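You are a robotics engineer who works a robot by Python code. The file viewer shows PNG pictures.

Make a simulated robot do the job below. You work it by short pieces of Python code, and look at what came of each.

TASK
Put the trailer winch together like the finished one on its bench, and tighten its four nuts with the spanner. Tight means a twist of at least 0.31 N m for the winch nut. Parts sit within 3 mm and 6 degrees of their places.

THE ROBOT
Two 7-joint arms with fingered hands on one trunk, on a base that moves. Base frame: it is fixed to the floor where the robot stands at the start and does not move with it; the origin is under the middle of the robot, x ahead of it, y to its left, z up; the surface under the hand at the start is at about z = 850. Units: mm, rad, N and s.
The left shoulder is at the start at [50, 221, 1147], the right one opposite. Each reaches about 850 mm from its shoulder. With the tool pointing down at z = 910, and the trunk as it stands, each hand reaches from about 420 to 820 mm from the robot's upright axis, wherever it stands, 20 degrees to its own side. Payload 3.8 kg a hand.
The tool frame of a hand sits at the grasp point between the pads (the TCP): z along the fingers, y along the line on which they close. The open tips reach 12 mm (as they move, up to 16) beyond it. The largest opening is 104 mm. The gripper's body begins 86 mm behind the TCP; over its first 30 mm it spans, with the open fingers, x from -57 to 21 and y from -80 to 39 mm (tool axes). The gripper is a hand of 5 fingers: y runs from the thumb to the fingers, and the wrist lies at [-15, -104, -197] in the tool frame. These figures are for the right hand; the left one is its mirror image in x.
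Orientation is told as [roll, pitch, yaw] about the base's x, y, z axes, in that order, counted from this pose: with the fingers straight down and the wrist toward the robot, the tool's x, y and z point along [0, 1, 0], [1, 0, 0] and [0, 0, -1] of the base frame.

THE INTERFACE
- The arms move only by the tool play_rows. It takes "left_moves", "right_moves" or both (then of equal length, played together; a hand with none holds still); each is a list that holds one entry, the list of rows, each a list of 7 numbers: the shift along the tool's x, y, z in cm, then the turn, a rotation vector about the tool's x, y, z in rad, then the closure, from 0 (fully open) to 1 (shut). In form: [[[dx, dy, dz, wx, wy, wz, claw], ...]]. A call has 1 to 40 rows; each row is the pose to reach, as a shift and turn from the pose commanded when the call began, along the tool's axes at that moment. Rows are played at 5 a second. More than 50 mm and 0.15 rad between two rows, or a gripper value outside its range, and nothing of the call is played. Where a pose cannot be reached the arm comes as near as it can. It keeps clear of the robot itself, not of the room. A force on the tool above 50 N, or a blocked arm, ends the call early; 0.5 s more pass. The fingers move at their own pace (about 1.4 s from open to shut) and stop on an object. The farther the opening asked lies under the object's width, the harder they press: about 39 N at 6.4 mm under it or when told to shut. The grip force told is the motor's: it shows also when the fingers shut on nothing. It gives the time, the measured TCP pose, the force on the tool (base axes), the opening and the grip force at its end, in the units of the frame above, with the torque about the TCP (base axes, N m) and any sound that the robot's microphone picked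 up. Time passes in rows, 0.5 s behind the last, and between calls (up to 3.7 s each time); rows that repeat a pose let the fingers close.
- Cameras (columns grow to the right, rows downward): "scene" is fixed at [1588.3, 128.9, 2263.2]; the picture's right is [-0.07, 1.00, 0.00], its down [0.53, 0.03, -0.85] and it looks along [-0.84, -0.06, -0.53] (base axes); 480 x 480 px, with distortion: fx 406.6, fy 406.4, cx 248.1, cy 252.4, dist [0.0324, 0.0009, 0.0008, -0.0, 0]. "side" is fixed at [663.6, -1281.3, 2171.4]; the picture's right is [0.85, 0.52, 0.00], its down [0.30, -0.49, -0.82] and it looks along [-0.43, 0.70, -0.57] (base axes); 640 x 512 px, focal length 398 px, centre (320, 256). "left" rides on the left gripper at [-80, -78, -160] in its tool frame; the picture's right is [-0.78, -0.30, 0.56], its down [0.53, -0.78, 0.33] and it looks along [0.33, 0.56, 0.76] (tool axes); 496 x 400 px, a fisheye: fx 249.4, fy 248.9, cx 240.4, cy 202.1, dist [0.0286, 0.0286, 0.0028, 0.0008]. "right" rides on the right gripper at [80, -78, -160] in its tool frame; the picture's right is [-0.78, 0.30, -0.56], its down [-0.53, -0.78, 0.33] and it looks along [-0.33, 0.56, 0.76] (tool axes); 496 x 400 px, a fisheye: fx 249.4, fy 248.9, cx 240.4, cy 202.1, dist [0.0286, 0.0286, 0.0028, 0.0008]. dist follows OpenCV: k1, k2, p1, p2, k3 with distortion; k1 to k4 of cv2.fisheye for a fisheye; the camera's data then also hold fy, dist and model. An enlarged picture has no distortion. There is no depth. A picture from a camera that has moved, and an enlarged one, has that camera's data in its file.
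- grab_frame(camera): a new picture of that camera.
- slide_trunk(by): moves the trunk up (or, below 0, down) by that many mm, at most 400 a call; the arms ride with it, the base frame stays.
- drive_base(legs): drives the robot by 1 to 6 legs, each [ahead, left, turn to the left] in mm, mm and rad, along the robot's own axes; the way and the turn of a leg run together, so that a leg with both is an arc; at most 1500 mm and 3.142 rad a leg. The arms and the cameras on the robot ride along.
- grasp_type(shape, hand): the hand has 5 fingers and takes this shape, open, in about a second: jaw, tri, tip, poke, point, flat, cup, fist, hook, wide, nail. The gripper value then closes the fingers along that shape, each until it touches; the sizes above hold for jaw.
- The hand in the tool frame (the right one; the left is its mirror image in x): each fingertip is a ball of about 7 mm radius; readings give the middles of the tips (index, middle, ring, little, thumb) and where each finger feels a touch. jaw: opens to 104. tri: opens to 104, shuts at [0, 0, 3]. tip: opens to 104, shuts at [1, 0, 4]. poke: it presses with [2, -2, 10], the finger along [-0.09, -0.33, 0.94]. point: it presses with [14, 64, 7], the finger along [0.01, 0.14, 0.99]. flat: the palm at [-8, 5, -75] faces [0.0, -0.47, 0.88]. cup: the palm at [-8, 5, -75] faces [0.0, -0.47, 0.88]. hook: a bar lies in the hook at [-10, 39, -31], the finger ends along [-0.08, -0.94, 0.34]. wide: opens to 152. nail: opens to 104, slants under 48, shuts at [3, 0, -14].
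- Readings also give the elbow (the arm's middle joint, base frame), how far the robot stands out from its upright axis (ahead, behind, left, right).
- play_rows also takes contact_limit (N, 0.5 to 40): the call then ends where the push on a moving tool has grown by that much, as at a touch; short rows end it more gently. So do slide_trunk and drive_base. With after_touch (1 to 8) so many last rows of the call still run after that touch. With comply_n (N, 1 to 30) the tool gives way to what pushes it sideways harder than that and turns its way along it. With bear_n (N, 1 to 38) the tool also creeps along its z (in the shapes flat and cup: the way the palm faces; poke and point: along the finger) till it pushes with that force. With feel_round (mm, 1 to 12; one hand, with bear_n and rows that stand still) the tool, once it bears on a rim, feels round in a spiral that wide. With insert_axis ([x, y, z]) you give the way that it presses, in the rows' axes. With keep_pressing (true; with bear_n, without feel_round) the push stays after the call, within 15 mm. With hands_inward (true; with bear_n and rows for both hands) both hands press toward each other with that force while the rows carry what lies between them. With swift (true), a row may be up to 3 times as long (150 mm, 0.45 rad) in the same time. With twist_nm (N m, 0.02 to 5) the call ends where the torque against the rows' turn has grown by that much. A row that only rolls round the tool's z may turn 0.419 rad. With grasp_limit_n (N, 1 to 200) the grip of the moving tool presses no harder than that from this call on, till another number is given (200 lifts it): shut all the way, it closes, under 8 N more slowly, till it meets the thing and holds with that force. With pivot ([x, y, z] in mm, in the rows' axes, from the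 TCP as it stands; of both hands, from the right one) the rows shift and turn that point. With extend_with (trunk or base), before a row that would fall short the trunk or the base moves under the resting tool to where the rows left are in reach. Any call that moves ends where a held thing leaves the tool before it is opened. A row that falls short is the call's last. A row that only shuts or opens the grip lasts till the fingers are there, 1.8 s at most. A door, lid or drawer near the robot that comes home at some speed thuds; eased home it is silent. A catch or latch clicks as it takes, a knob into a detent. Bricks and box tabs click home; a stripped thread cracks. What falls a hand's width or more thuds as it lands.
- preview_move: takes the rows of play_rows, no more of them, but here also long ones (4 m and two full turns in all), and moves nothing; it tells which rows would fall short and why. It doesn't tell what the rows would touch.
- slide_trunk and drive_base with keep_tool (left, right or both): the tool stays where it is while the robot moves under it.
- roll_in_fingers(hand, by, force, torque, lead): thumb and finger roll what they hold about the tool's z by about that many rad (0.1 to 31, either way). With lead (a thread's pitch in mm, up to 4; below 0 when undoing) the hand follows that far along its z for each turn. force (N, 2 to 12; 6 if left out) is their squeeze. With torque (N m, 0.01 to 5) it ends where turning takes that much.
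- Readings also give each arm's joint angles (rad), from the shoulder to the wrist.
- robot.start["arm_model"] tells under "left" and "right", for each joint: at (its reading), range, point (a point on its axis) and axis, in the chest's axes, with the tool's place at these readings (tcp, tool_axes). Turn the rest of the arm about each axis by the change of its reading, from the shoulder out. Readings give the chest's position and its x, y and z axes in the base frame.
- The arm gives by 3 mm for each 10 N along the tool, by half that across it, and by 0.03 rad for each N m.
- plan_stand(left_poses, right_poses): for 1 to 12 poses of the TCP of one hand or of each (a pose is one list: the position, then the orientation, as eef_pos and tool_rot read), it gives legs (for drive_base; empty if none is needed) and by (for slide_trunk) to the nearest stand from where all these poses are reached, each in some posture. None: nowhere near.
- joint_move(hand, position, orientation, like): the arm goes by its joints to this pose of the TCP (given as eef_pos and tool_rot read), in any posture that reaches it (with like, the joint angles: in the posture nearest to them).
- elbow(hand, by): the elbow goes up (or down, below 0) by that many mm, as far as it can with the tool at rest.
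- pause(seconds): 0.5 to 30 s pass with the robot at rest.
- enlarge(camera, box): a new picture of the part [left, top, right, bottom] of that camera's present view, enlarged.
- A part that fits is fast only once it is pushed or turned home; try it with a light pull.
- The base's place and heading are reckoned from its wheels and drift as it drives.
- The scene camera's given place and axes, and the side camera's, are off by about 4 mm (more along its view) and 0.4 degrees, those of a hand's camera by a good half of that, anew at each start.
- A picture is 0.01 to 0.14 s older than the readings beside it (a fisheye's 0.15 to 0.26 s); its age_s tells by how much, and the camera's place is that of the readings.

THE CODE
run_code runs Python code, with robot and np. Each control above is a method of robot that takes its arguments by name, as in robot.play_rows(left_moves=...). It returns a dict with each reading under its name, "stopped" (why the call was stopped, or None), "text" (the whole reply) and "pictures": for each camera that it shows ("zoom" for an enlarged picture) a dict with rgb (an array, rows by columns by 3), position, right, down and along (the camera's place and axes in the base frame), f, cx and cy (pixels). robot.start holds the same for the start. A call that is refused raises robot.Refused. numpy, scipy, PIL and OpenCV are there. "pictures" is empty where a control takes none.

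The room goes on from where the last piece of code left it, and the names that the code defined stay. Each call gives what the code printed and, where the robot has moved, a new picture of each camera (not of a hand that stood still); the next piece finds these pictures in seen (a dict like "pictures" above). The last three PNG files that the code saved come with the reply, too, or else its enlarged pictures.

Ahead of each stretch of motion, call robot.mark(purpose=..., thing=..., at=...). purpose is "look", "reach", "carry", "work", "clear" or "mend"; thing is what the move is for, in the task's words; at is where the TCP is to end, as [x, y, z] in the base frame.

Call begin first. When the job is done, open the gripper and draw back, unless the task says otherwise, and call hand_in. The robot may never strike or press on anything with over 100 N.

Request:
begin()

```text
The code runs in /workdir/runs/start0.
time: 0.0
left_eef_pos: [495.7, 179.4, 1230.2]
left_tool_rot: [-0.003, -0.001, 0.0]
left_wrist_force: [0.1, 0.7, -0.6]
left_wrist_torque: [-0.02, -0.04, 0.0]
left_gripper_width: 103.7
left_gripper_force: 0.0
left_shape: jaw
left_fingertips: [[-5.7, 58.5, 3.7], [10.5, 59.0, 4.0], [28.0, 59.5, 0.8], [43.1, 57.8, -18.9], [-0.1, -58.9, 1.6]]
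left_joint angles: [1.792, 0.698, -0.785, 1.761, 1.19, -2.011, 0.806]
left_elbow: [285.0, 392.0, 1187.4]
right_eef_pos: [428.9, -175.4, 1163.7]
right_tool_rot: [0.001, 0.0, -0.001]
right_wrist_force: [-0.1, 0.2, -0.7]
right_wrist_torque: [0.01, -0.03, -0.03]
right_gripper_width: 103.4
right_gripper_force: 0.0
right_shape: jaw
right_fingertips: [[5.8, 57.7, 3.3], [-11.1, 59.9, 3.6], [-28.5, 59.0, 0.1], [-43.2, 57.4, -19.1], [0.1, -59.3, 2.5]]
right_joint angles: [1.604, 0.864, -0.712, 2.147, -1.859, 2.004, -2.129]
right_elbow: [254.6, -429.9, 1146.6]
trunk travel left (down, up): [-225.0, 231.0]
robot x, y, heading: [-0.9, 3.3, 0.007]
stands out: [571.0, 316.0, 473.0, 508.0]
chest position: [10.9, -0.0, 1151.6]
chest axes: [[0.99, 0.0, -0.1411], [0.0, 1.0, 0.0], [0.1411, 0.0, 0.99]]
at 0 s; pictures: scene, right, left, side
```

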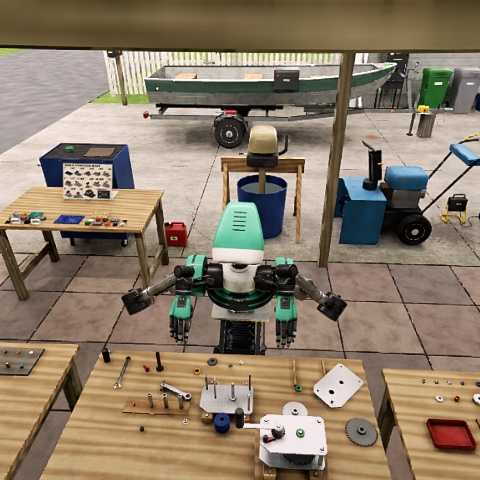

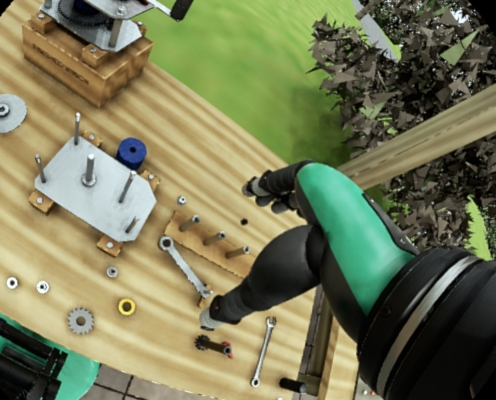

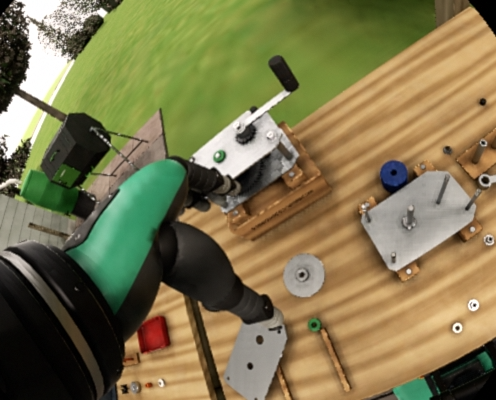

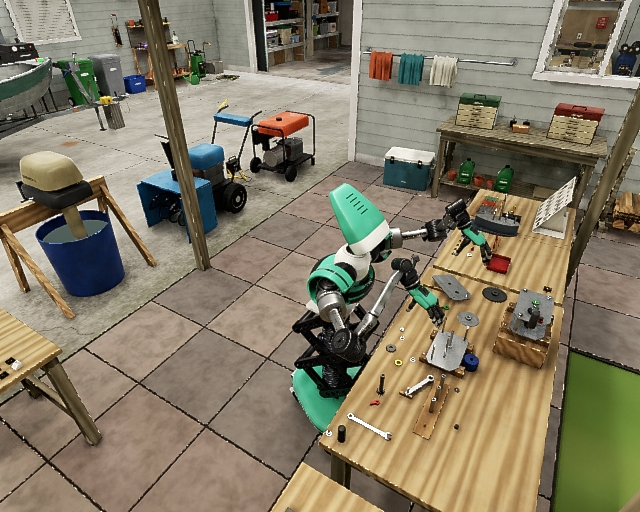

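```python
from PIL import Image
import cv2, json
print(robot.start.keys())
print({k:(v if k!='rgb' else v.shape) for k,v in robot.start['pictures']['right'].items()})
print(robot.start['arm_model'])
def sv(p,name,scale=1):
    im=Image.fromarray(p['rgb'] if isinstance(p,dict) else p)
    if scale!=1: im=im.resize((int(im.width*scale),int(im.height*scale)),Image.LANCZOS)
    im.save(name)
Z={}
def zoom(cam,box,name=None):
    r=robot.enlarge(camera=cam,box=box)
    p=r['pictures']['zoom']
    if name: Z[name]=p; sv(p,name+'.png')
    return p
p=zoom('scene',[90,340,250,460],'s1'); print({k:(v if k!='rgb' else v.shape) for k,v in p.items()})
p=zoom('scene',[230,345,390,480],'s2')
p=zoom('side',[320,260,570,460],'d1')
```

```text
dict_keys(['stopped', 'text', 'time', 'left_eef_pos', 'left_tool_rot', 'left_wrist_force', 'left_wrist_torque', 'left_gripper_width', 'left_gripper_force', 'left_shape', 'left_fingertips', 'left_joint angles', 'left_elbow', 'right_eef_pos', 'right_tool_rot', 'right_wrist_force', 'right_wrist_torque', 'right_gripper_width', 'right_gripper_force', 'right_shape', 'right_fingertips', 'right_joint angles', 'right_elbow', 'trunk travel left (down, up)', 'robot x, y, heading', 'stands out', 'chest position', 'chest axes', 'pictures', 'arm_model'])
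{'position': array([ 351.9,  -94.3, 1323.7]), 'right': array([ 0.2958, -0.7751,  0.5583]), 'down': array([-0.7761, -0.5357, -0.3326]), 'along': array([ 0.5569, -0.335 , -0.7601]), 'f': 249.4, 'cx': 240.4, 'cy': 202.1, 'fy': 248.9, 'dist': array([0.0286, 0.0286, 0.0028, 0.0008]), 'model': 'fisheye', 'age_s': 0.164, 'rgb': (400, 496, 3)}
{'left': {'at': [1.79333, 0.69743, -0.78557, 1.76034, 1.19049, -2.0101, 0.80669], 'range': [[-1.15192, 2.96706], [-0.40143, 2.56563], [-2.56563, 2.56563], [0.03491, 2.51327], [-2.86234, 2.86234], [-2.00713, 2.00713], [-3.00197, 3.00197]], 'point': [[39.7, 152.1, 0.2], [39.7, 221.1, 0.2], [105.2, 277.4, 15.1], [266.5, 392.6, 73.0], [304.5, 339.7, 160.4], [335.9, 193.9, 326.3], [374.9, 193.9, 287.5]], 'axis': [[0.0, -1.0, 0.0], [-0.2209, 0.0, 0.9753], [-0.7476, -0.6422, -0.1693], [0.5991, -0.542, -0.5894], [-0.1408, 0.6534, -0.7438], [-0.5095, -0.692, -0.5114], [-0.7084, 0.0, 0.7058]], 'slides': [False, False, False, False, False, False, False], 'tcp': [467.2, 178.9, 145.8], 'tool_axes': [[-0.0001, 1.0, -0.0001], [0.99, 0.0002, 0.141], [0.141, -0.0001, -0.99]]}, 'right': {'at': [1.60378, 0.86464, -0.71244, 2.14588, -1.85878, 2.00294, -2.12983], 'range': [[-1.15192, 2.96706], [-0.40143, 2.56563], [-2.56563, 2.56563], [0.03491, 2.51327], [-2.86234, 2.86234], [-2.00713, 2.00713], [-3.00197, 3.00197]], 'point': [[39.7, -152.1, 0.2], [39.7, -221.1, 0.2], [96.5, -287.8, 2.1], [243.0, -430.7, 29.4], [271.3, -362.0, 109.2], [280.9, -190.3, 251.2], [319.9, -190.3, 212.4]], 'axis': [[0.0, -1.0, 0.0], [0.0332, 0.0, -0.9994], [0.6486, -0.7608, 0.0215], [-0.5972, -0.4911, 0.6342], [0.0432, 0.7698, 0.6368], [-0.5983, 0.5304, -0.6006], [0.7084, 0.0, -0.7058]], 'slides': [False, False, False, False, False, False, False], 'tcp': [412.1, -175.3, 70.7], 'tool_axes':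 [[0.0, 1.0, 0.0001], [0.99, -0.0001, 0.141], [0.141, 0.0001, -0.99]]}}
{'position': array([1588.3,  128.9, 2263.2]), 'right': array([-0.0657,  0.9978,  0.    ]), 'down': array([ 0.5307,  0.0349, -0.8468]), 'along': array([-0.845 , -0.0556, -0.5318]), 'f': 1227.5, 'cx': 474.1, 'cy': -201.9, 'age_s': 0.067, 'rgb': (480, 480, 3)}
at 0 s; pictures: s1.png, s2.png, d1.png
```

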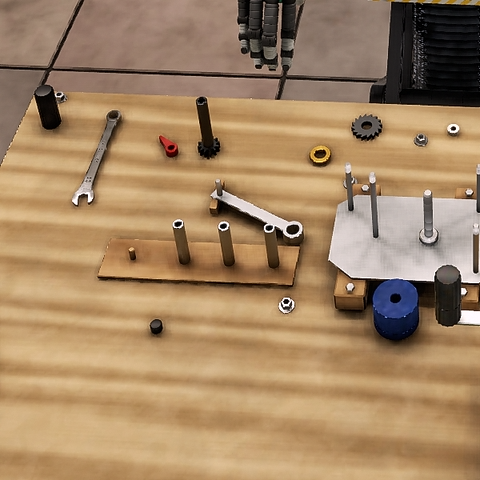

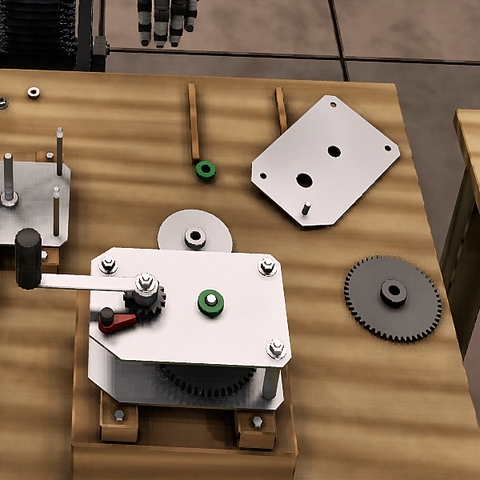

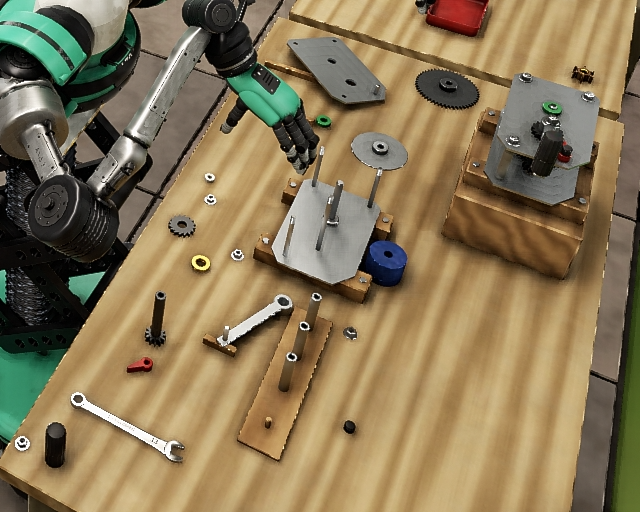

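```python
p=zoom('scene',[228,405,338,480],'s3')
p=zoom('side',[490,280,580,370],'d2')
p=zoom('left',[180,50,340,250],'l1')
for n in ['s3','d2','l1']: sv(Z[n],n+'.png',2)
```

```text
at 0 s; pictures: s3.png, d2.png, l1.png
```

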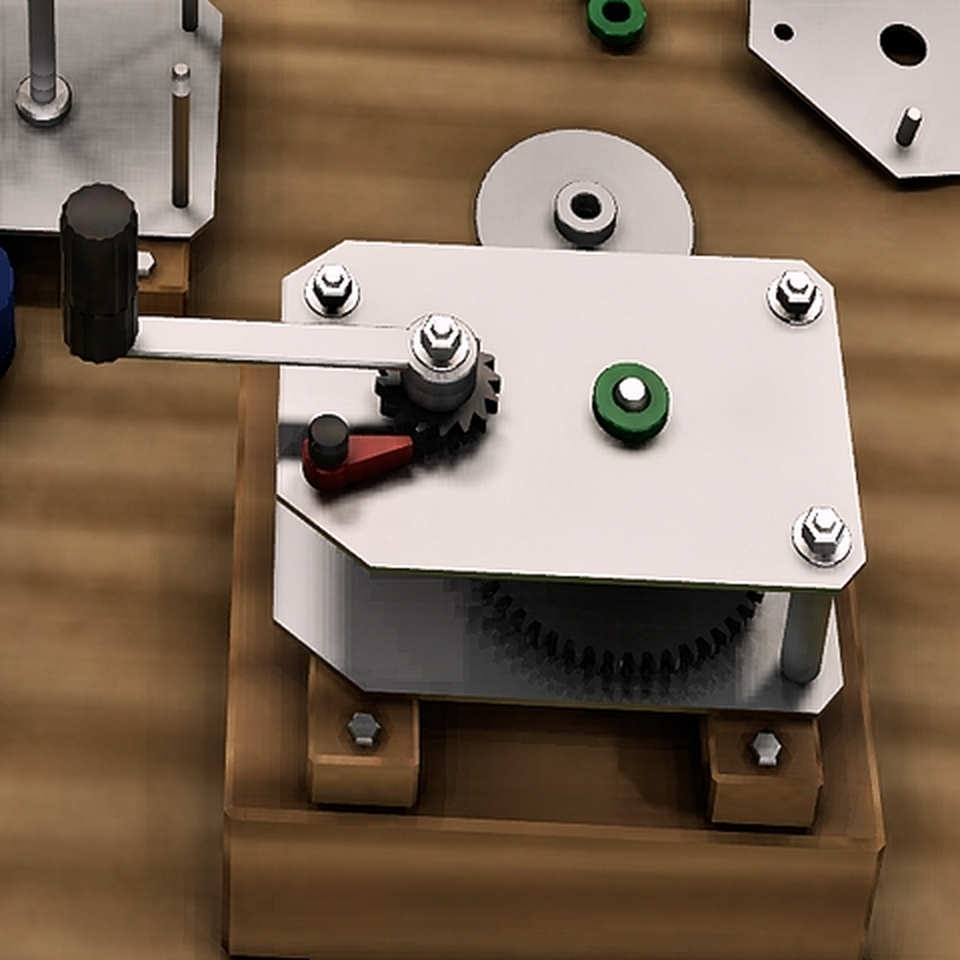

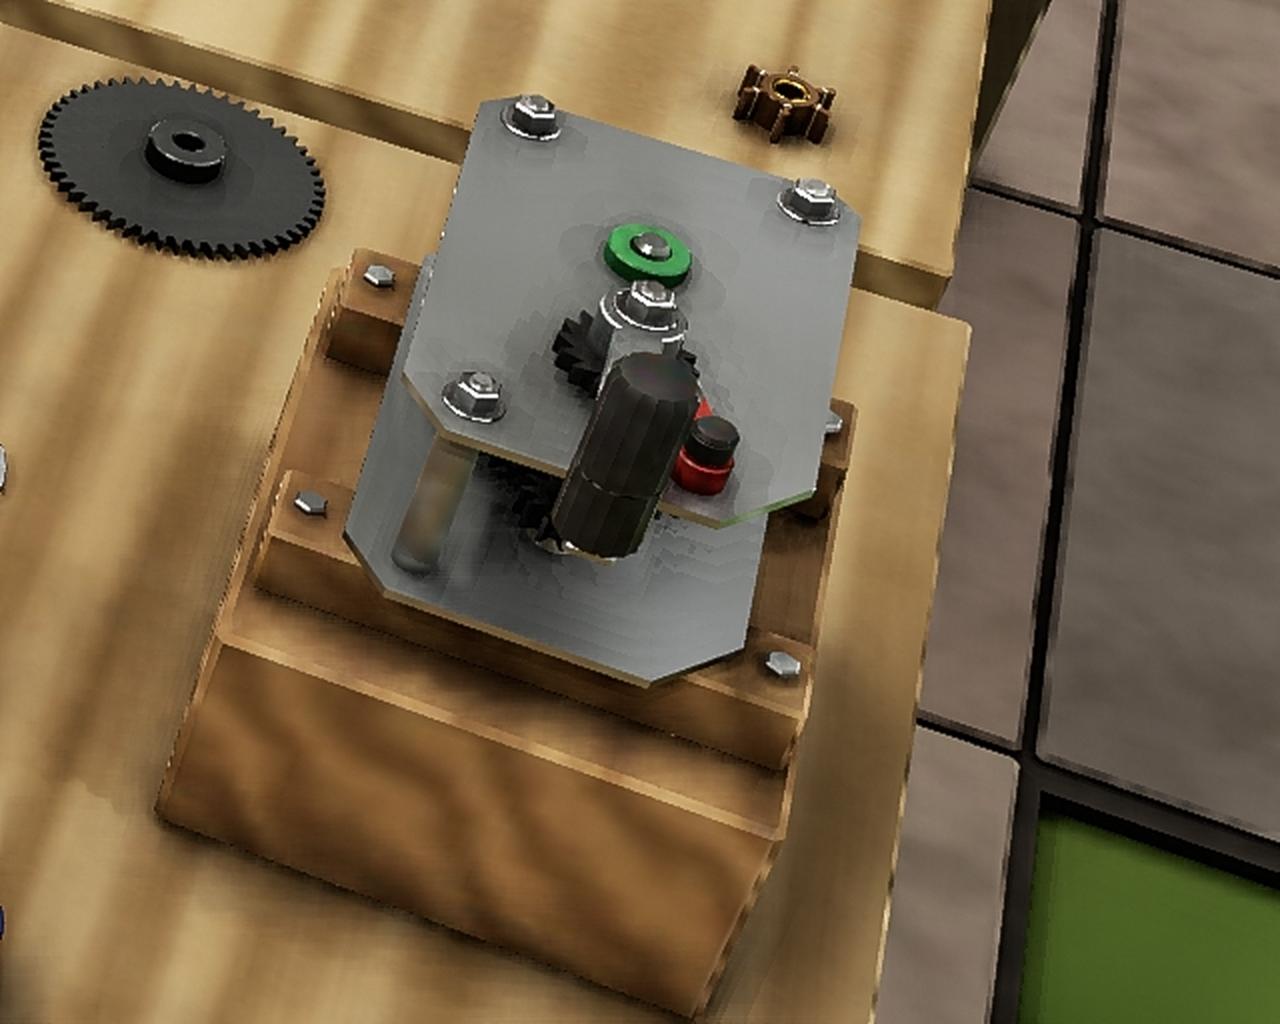

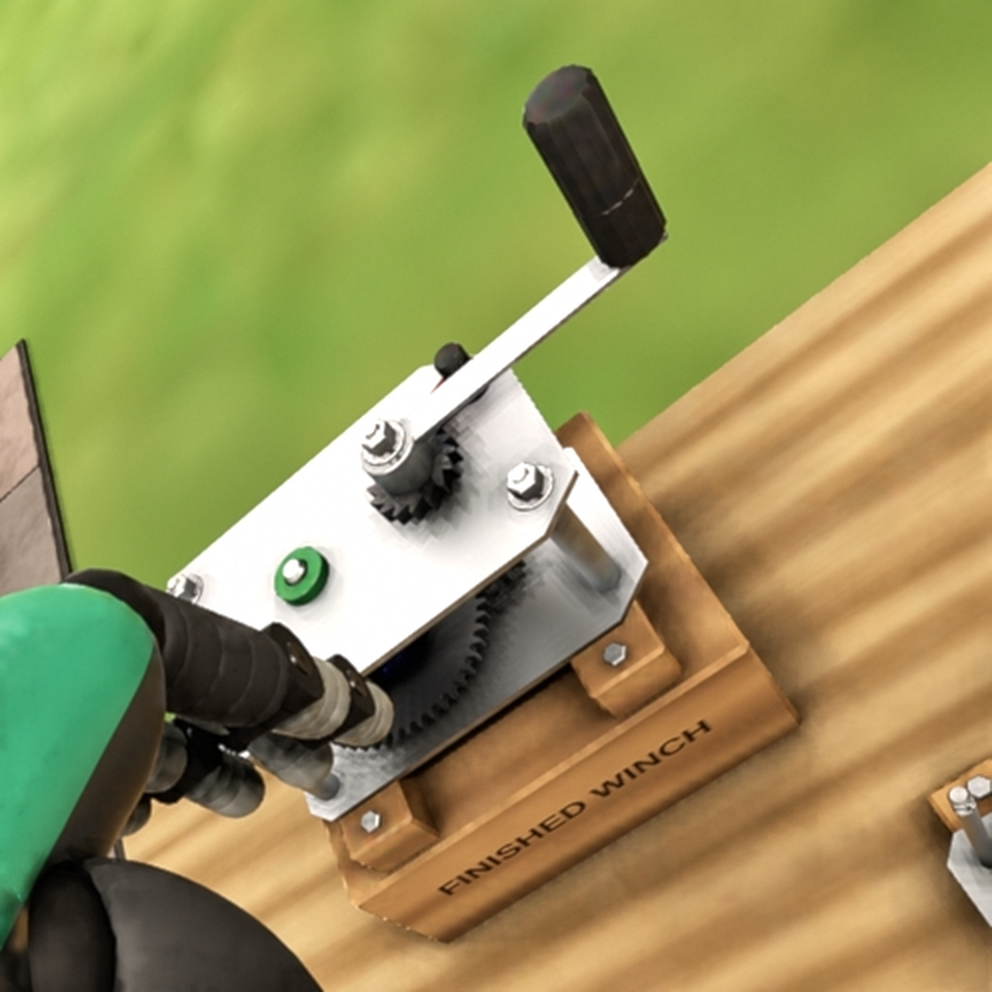

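```python
p=zoom('right',[20,0,190,110],'r1')
p=zoom('right',[20,100,200,280],'r2')
p=zoom('right',[140,180,320,400],'r3')
for n in ['r1','r2','r3']: sv(Z[n],n+'.png',2)
```

```text
at 0 s; pictures: r1.png, r2.png, r3.png
```

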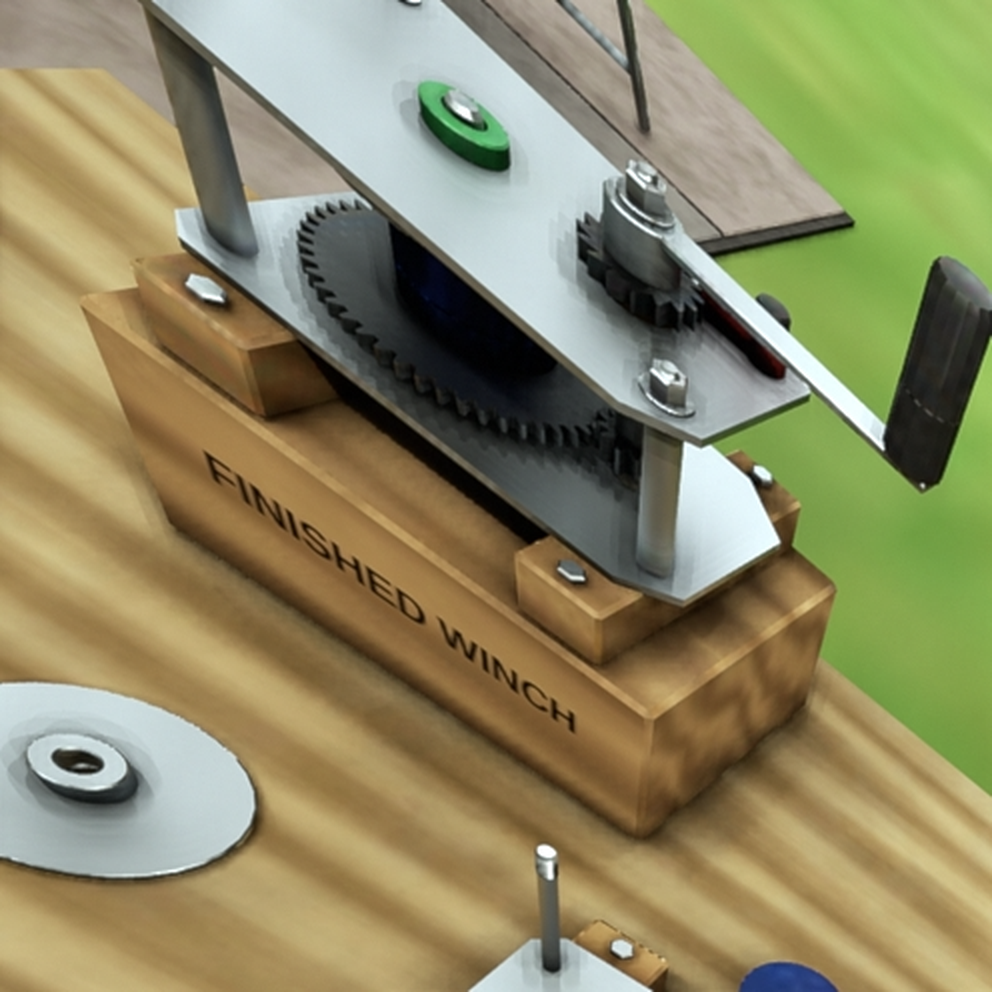

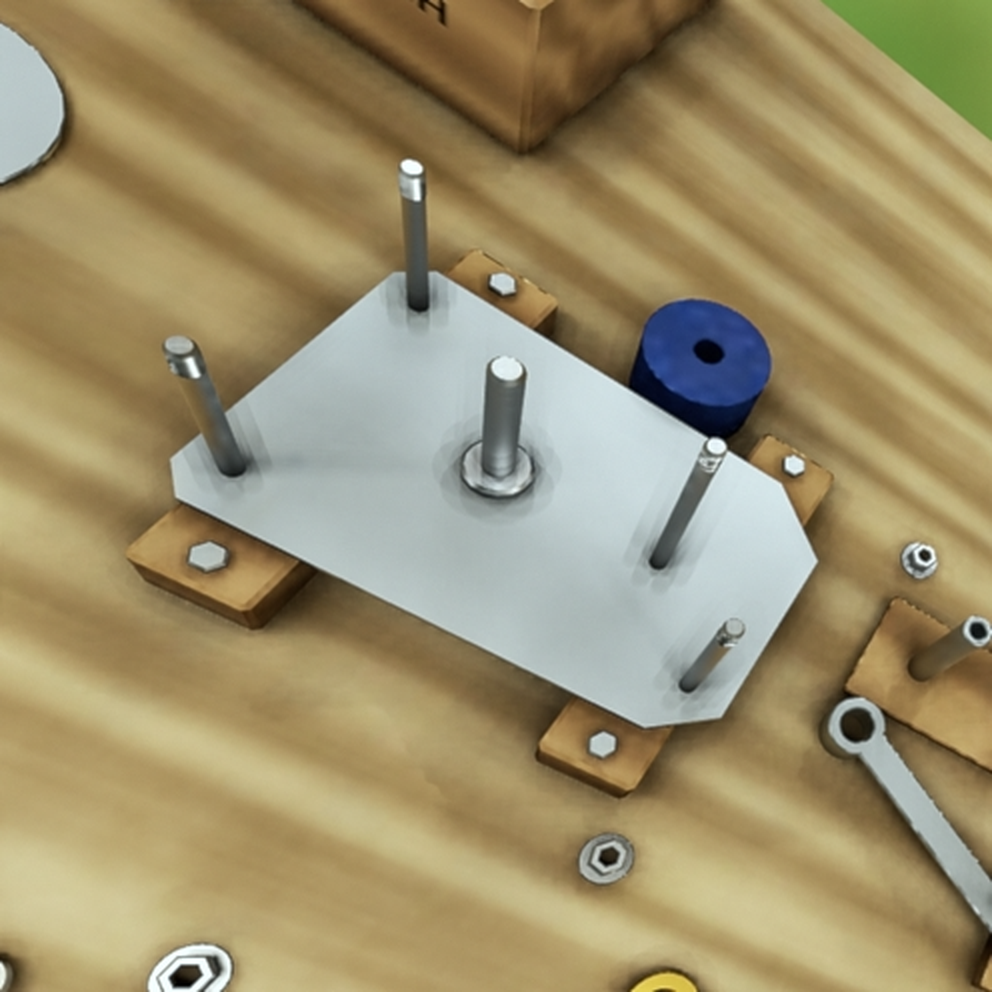

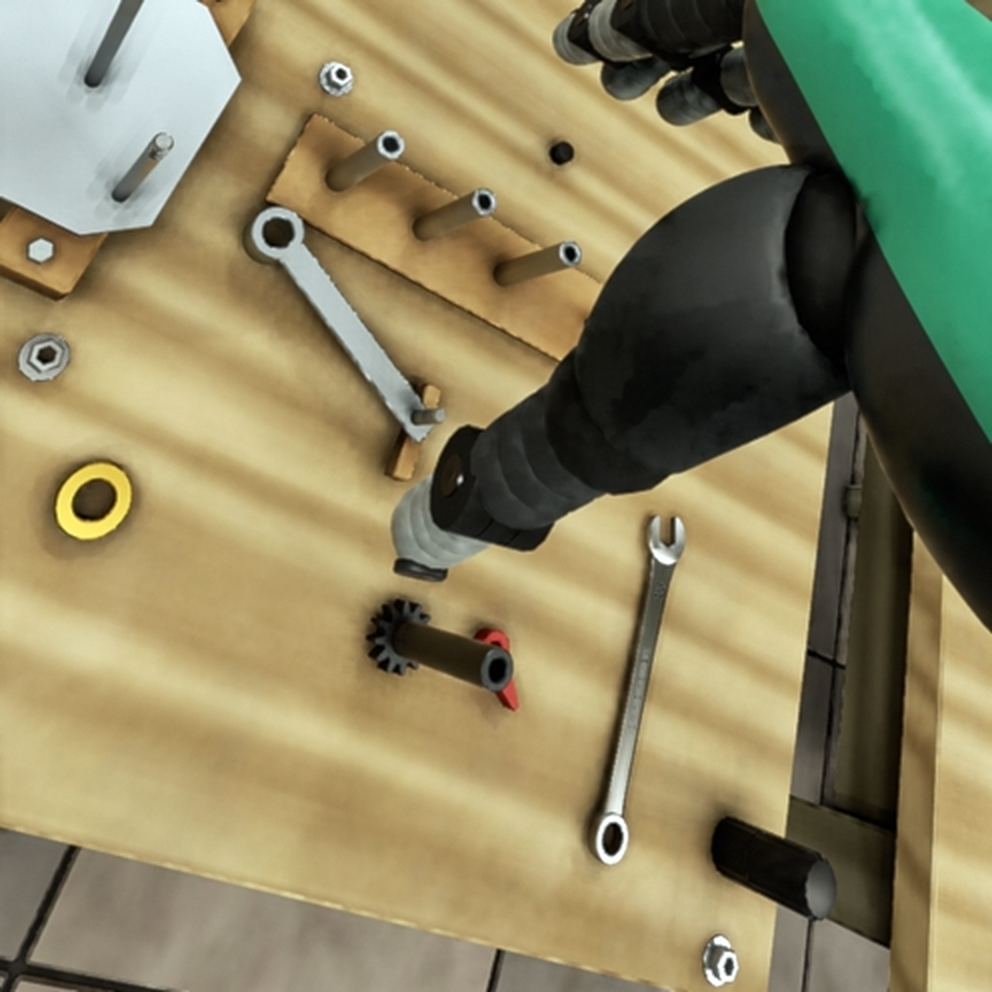

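```python
p=zoom('right',[60,0,150,60],'r1')
p=zoom('left',[215,100,295,180],'l1')
p=zoom('scene',[250,415,310,465],'s1')
for n in ['r1','l1','s1']: sv(Z[n],n+'.png',2)
```

```text
at 0 s; pictures: r1.png, l1.png, s1.png
```

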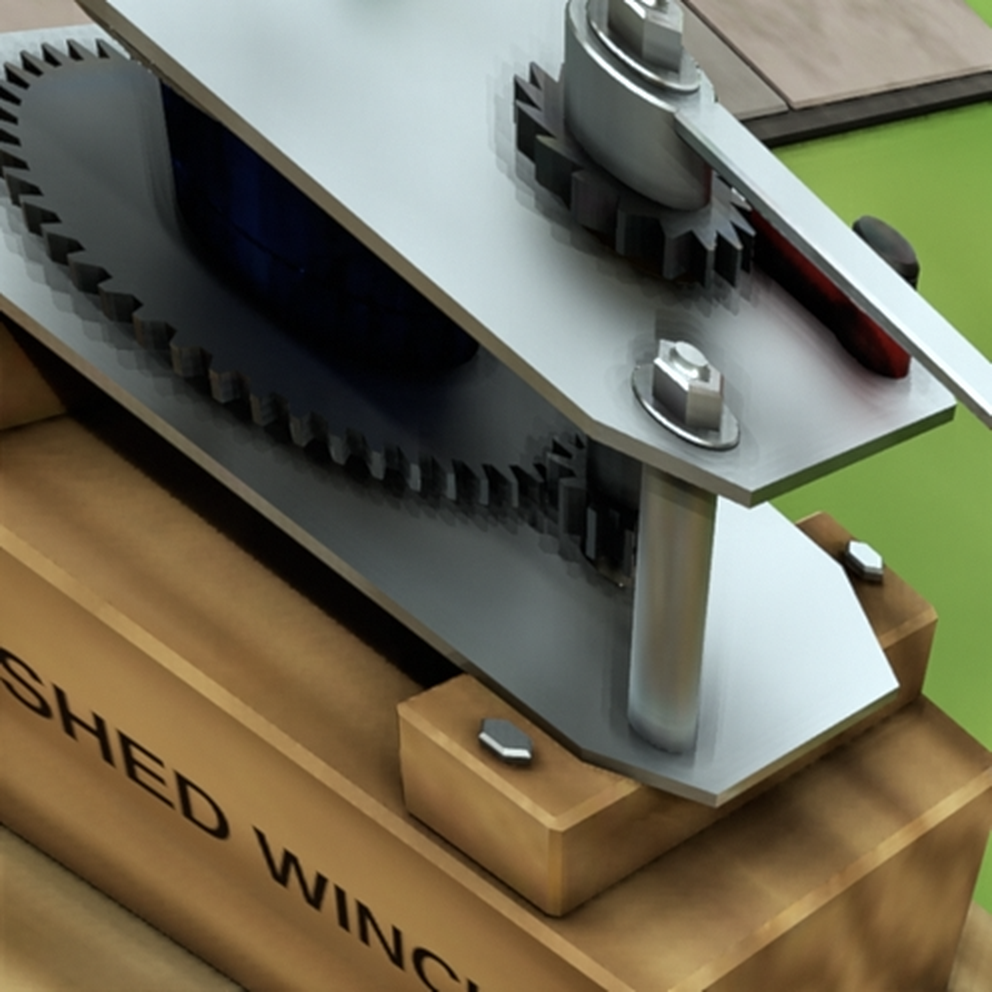

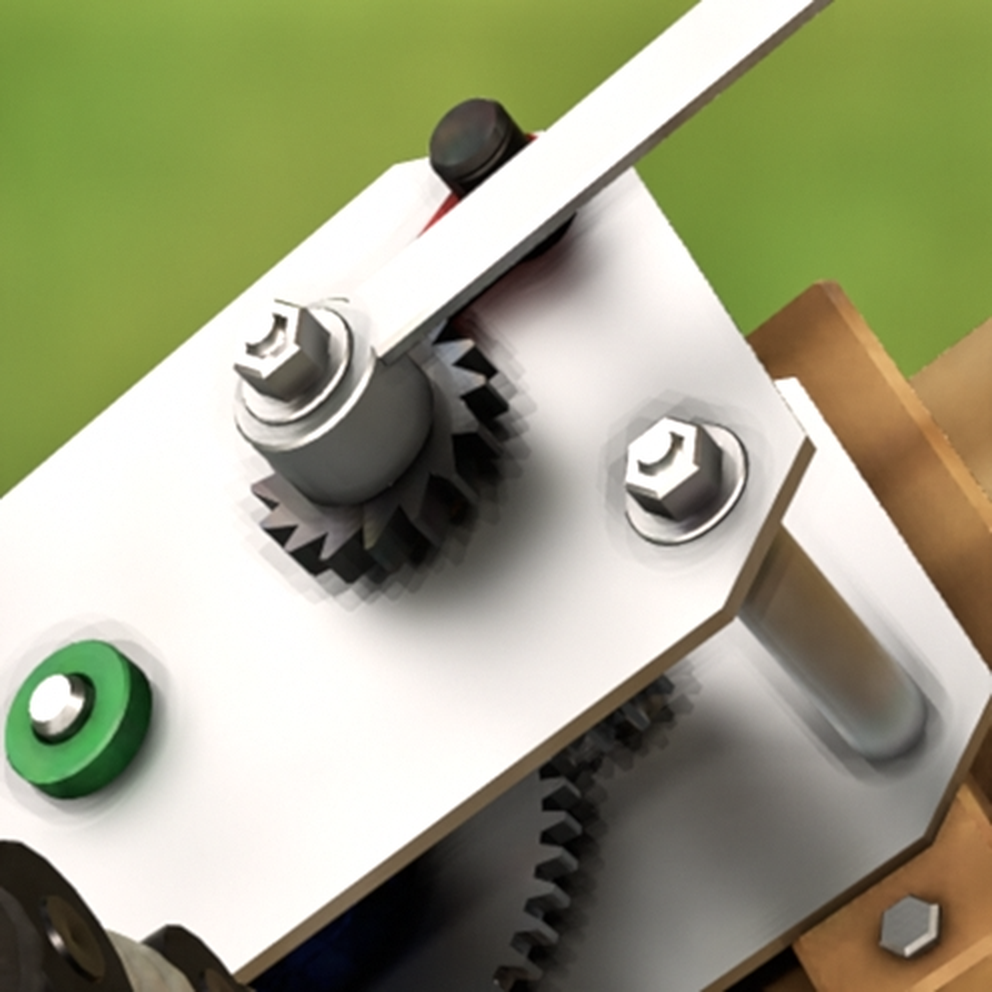

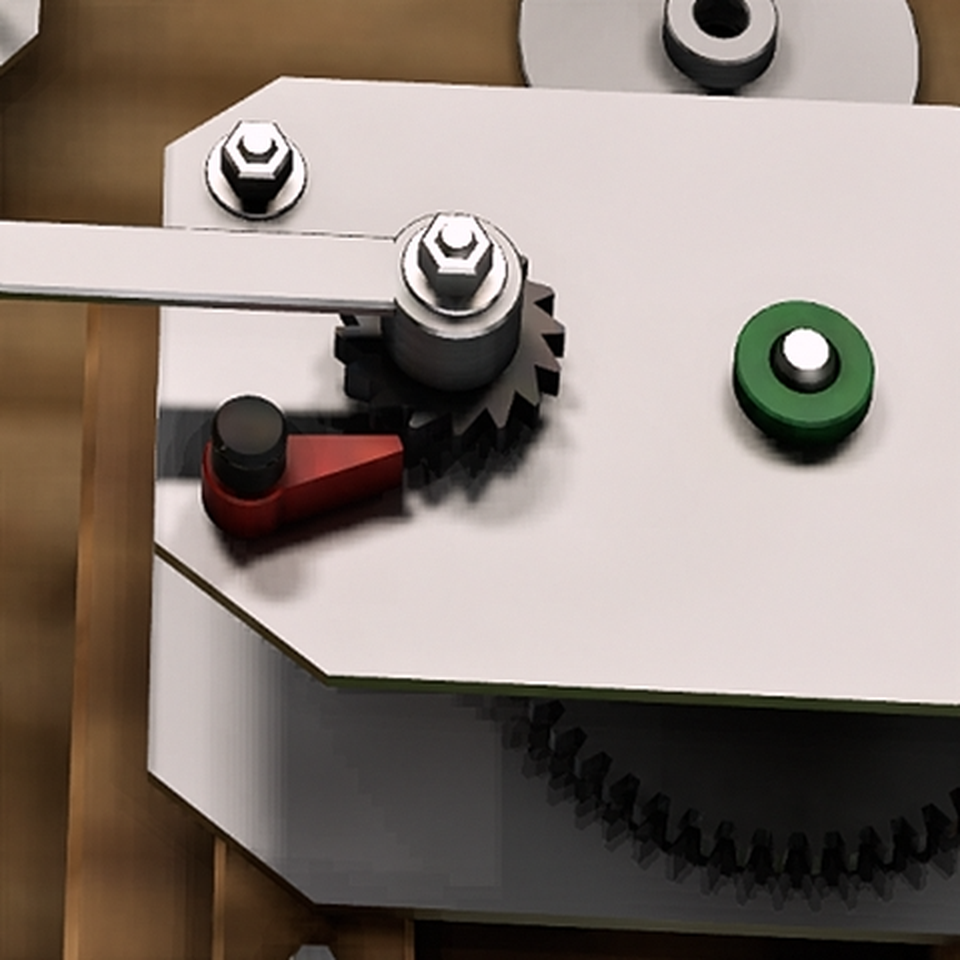

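```python
p=zoom('left',[210,240,370,400],'l2')
p=zoom('left',[350,140,496,350],'l3')
p=zoom('side',[425,265,515,335],'d2')
for n in ['l2','l3','d2']: sv(Z[n],n+'.png',2)
```

```text
at 0 s; pictures: l2.png, l3.png, d2.png
```

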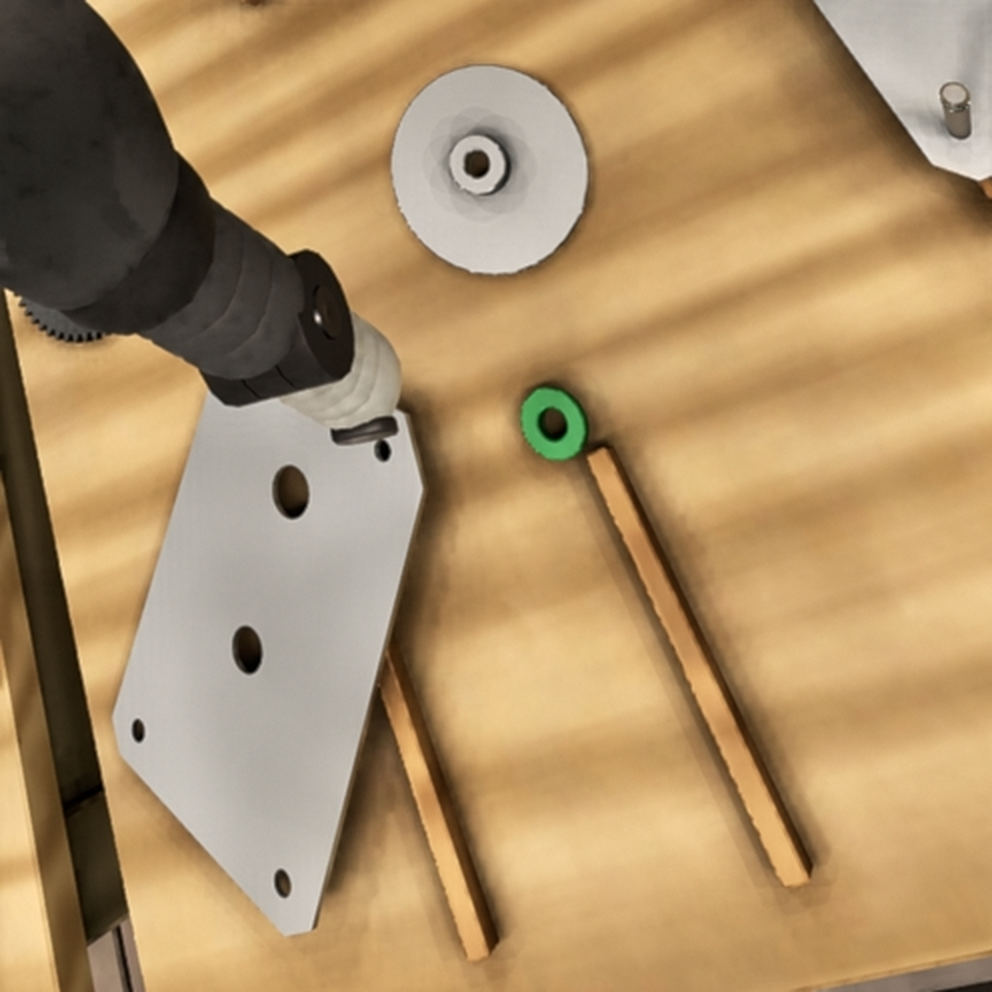

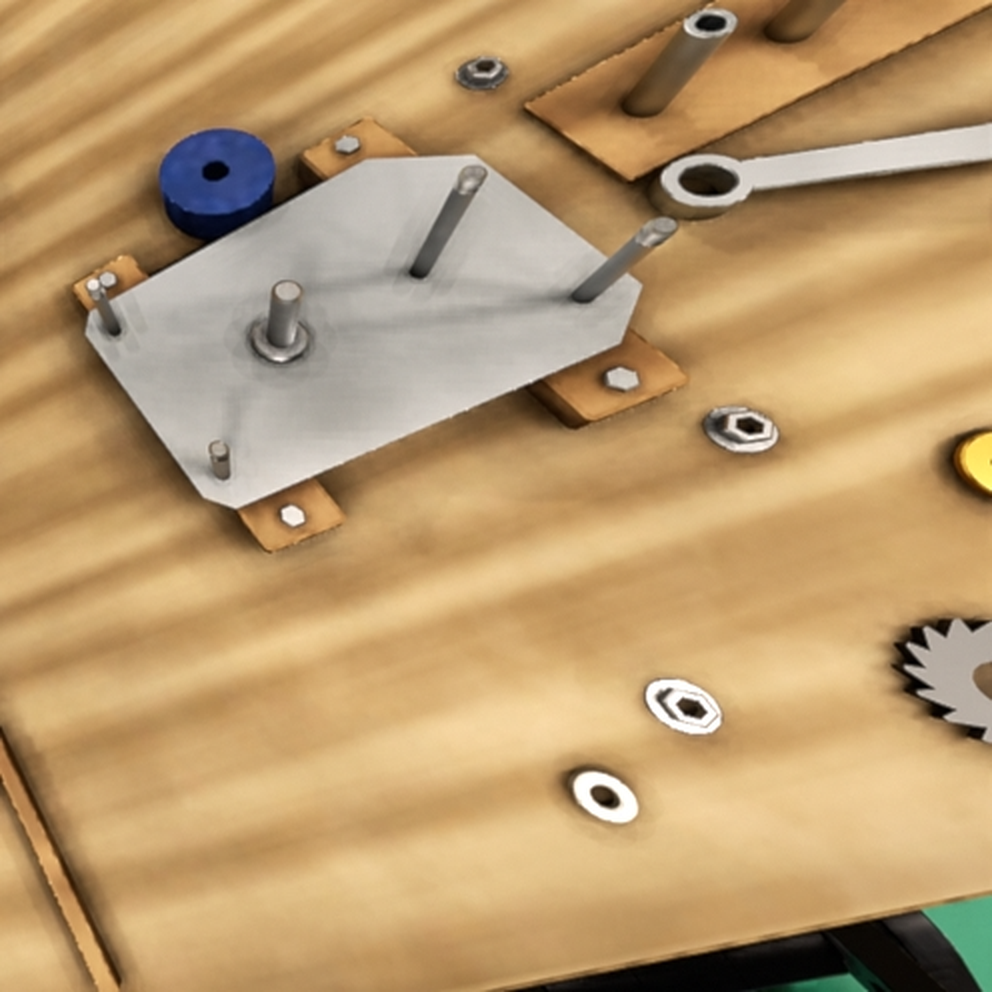

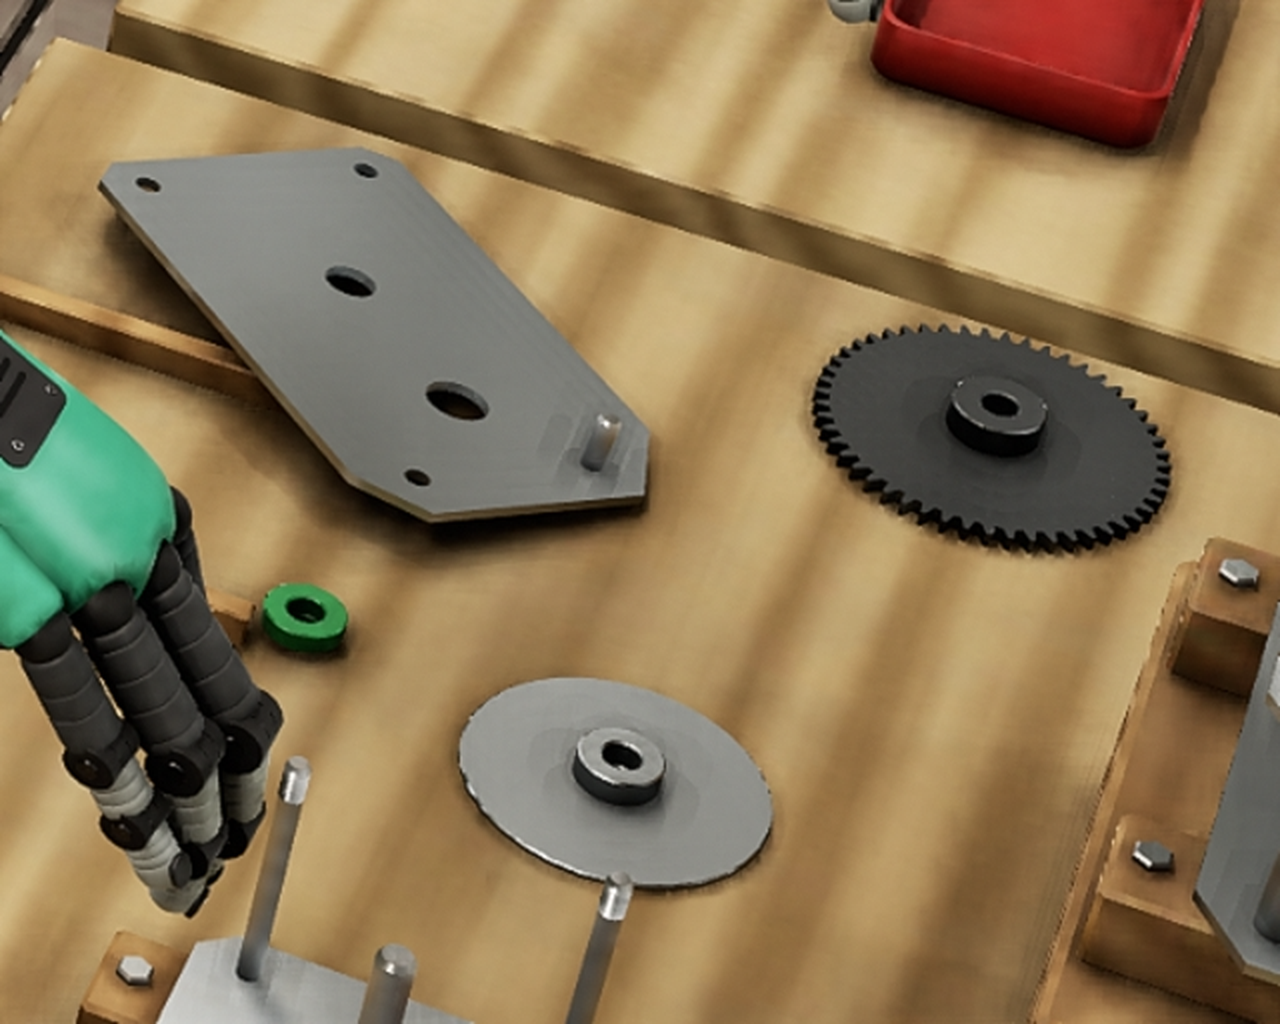

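```python
p=zoom('side',[320,385,410,455],'d3')
p=zoom('side',[380,320,480,400],'d4')
p=zoom('right',[0,255,150,350],'r4')
for n in ['d3','d4','r4']: sv(Z[n],n+'.png',2)
```

```text
at 0 s; pictures: d3.png, d4.png, r4.png
```

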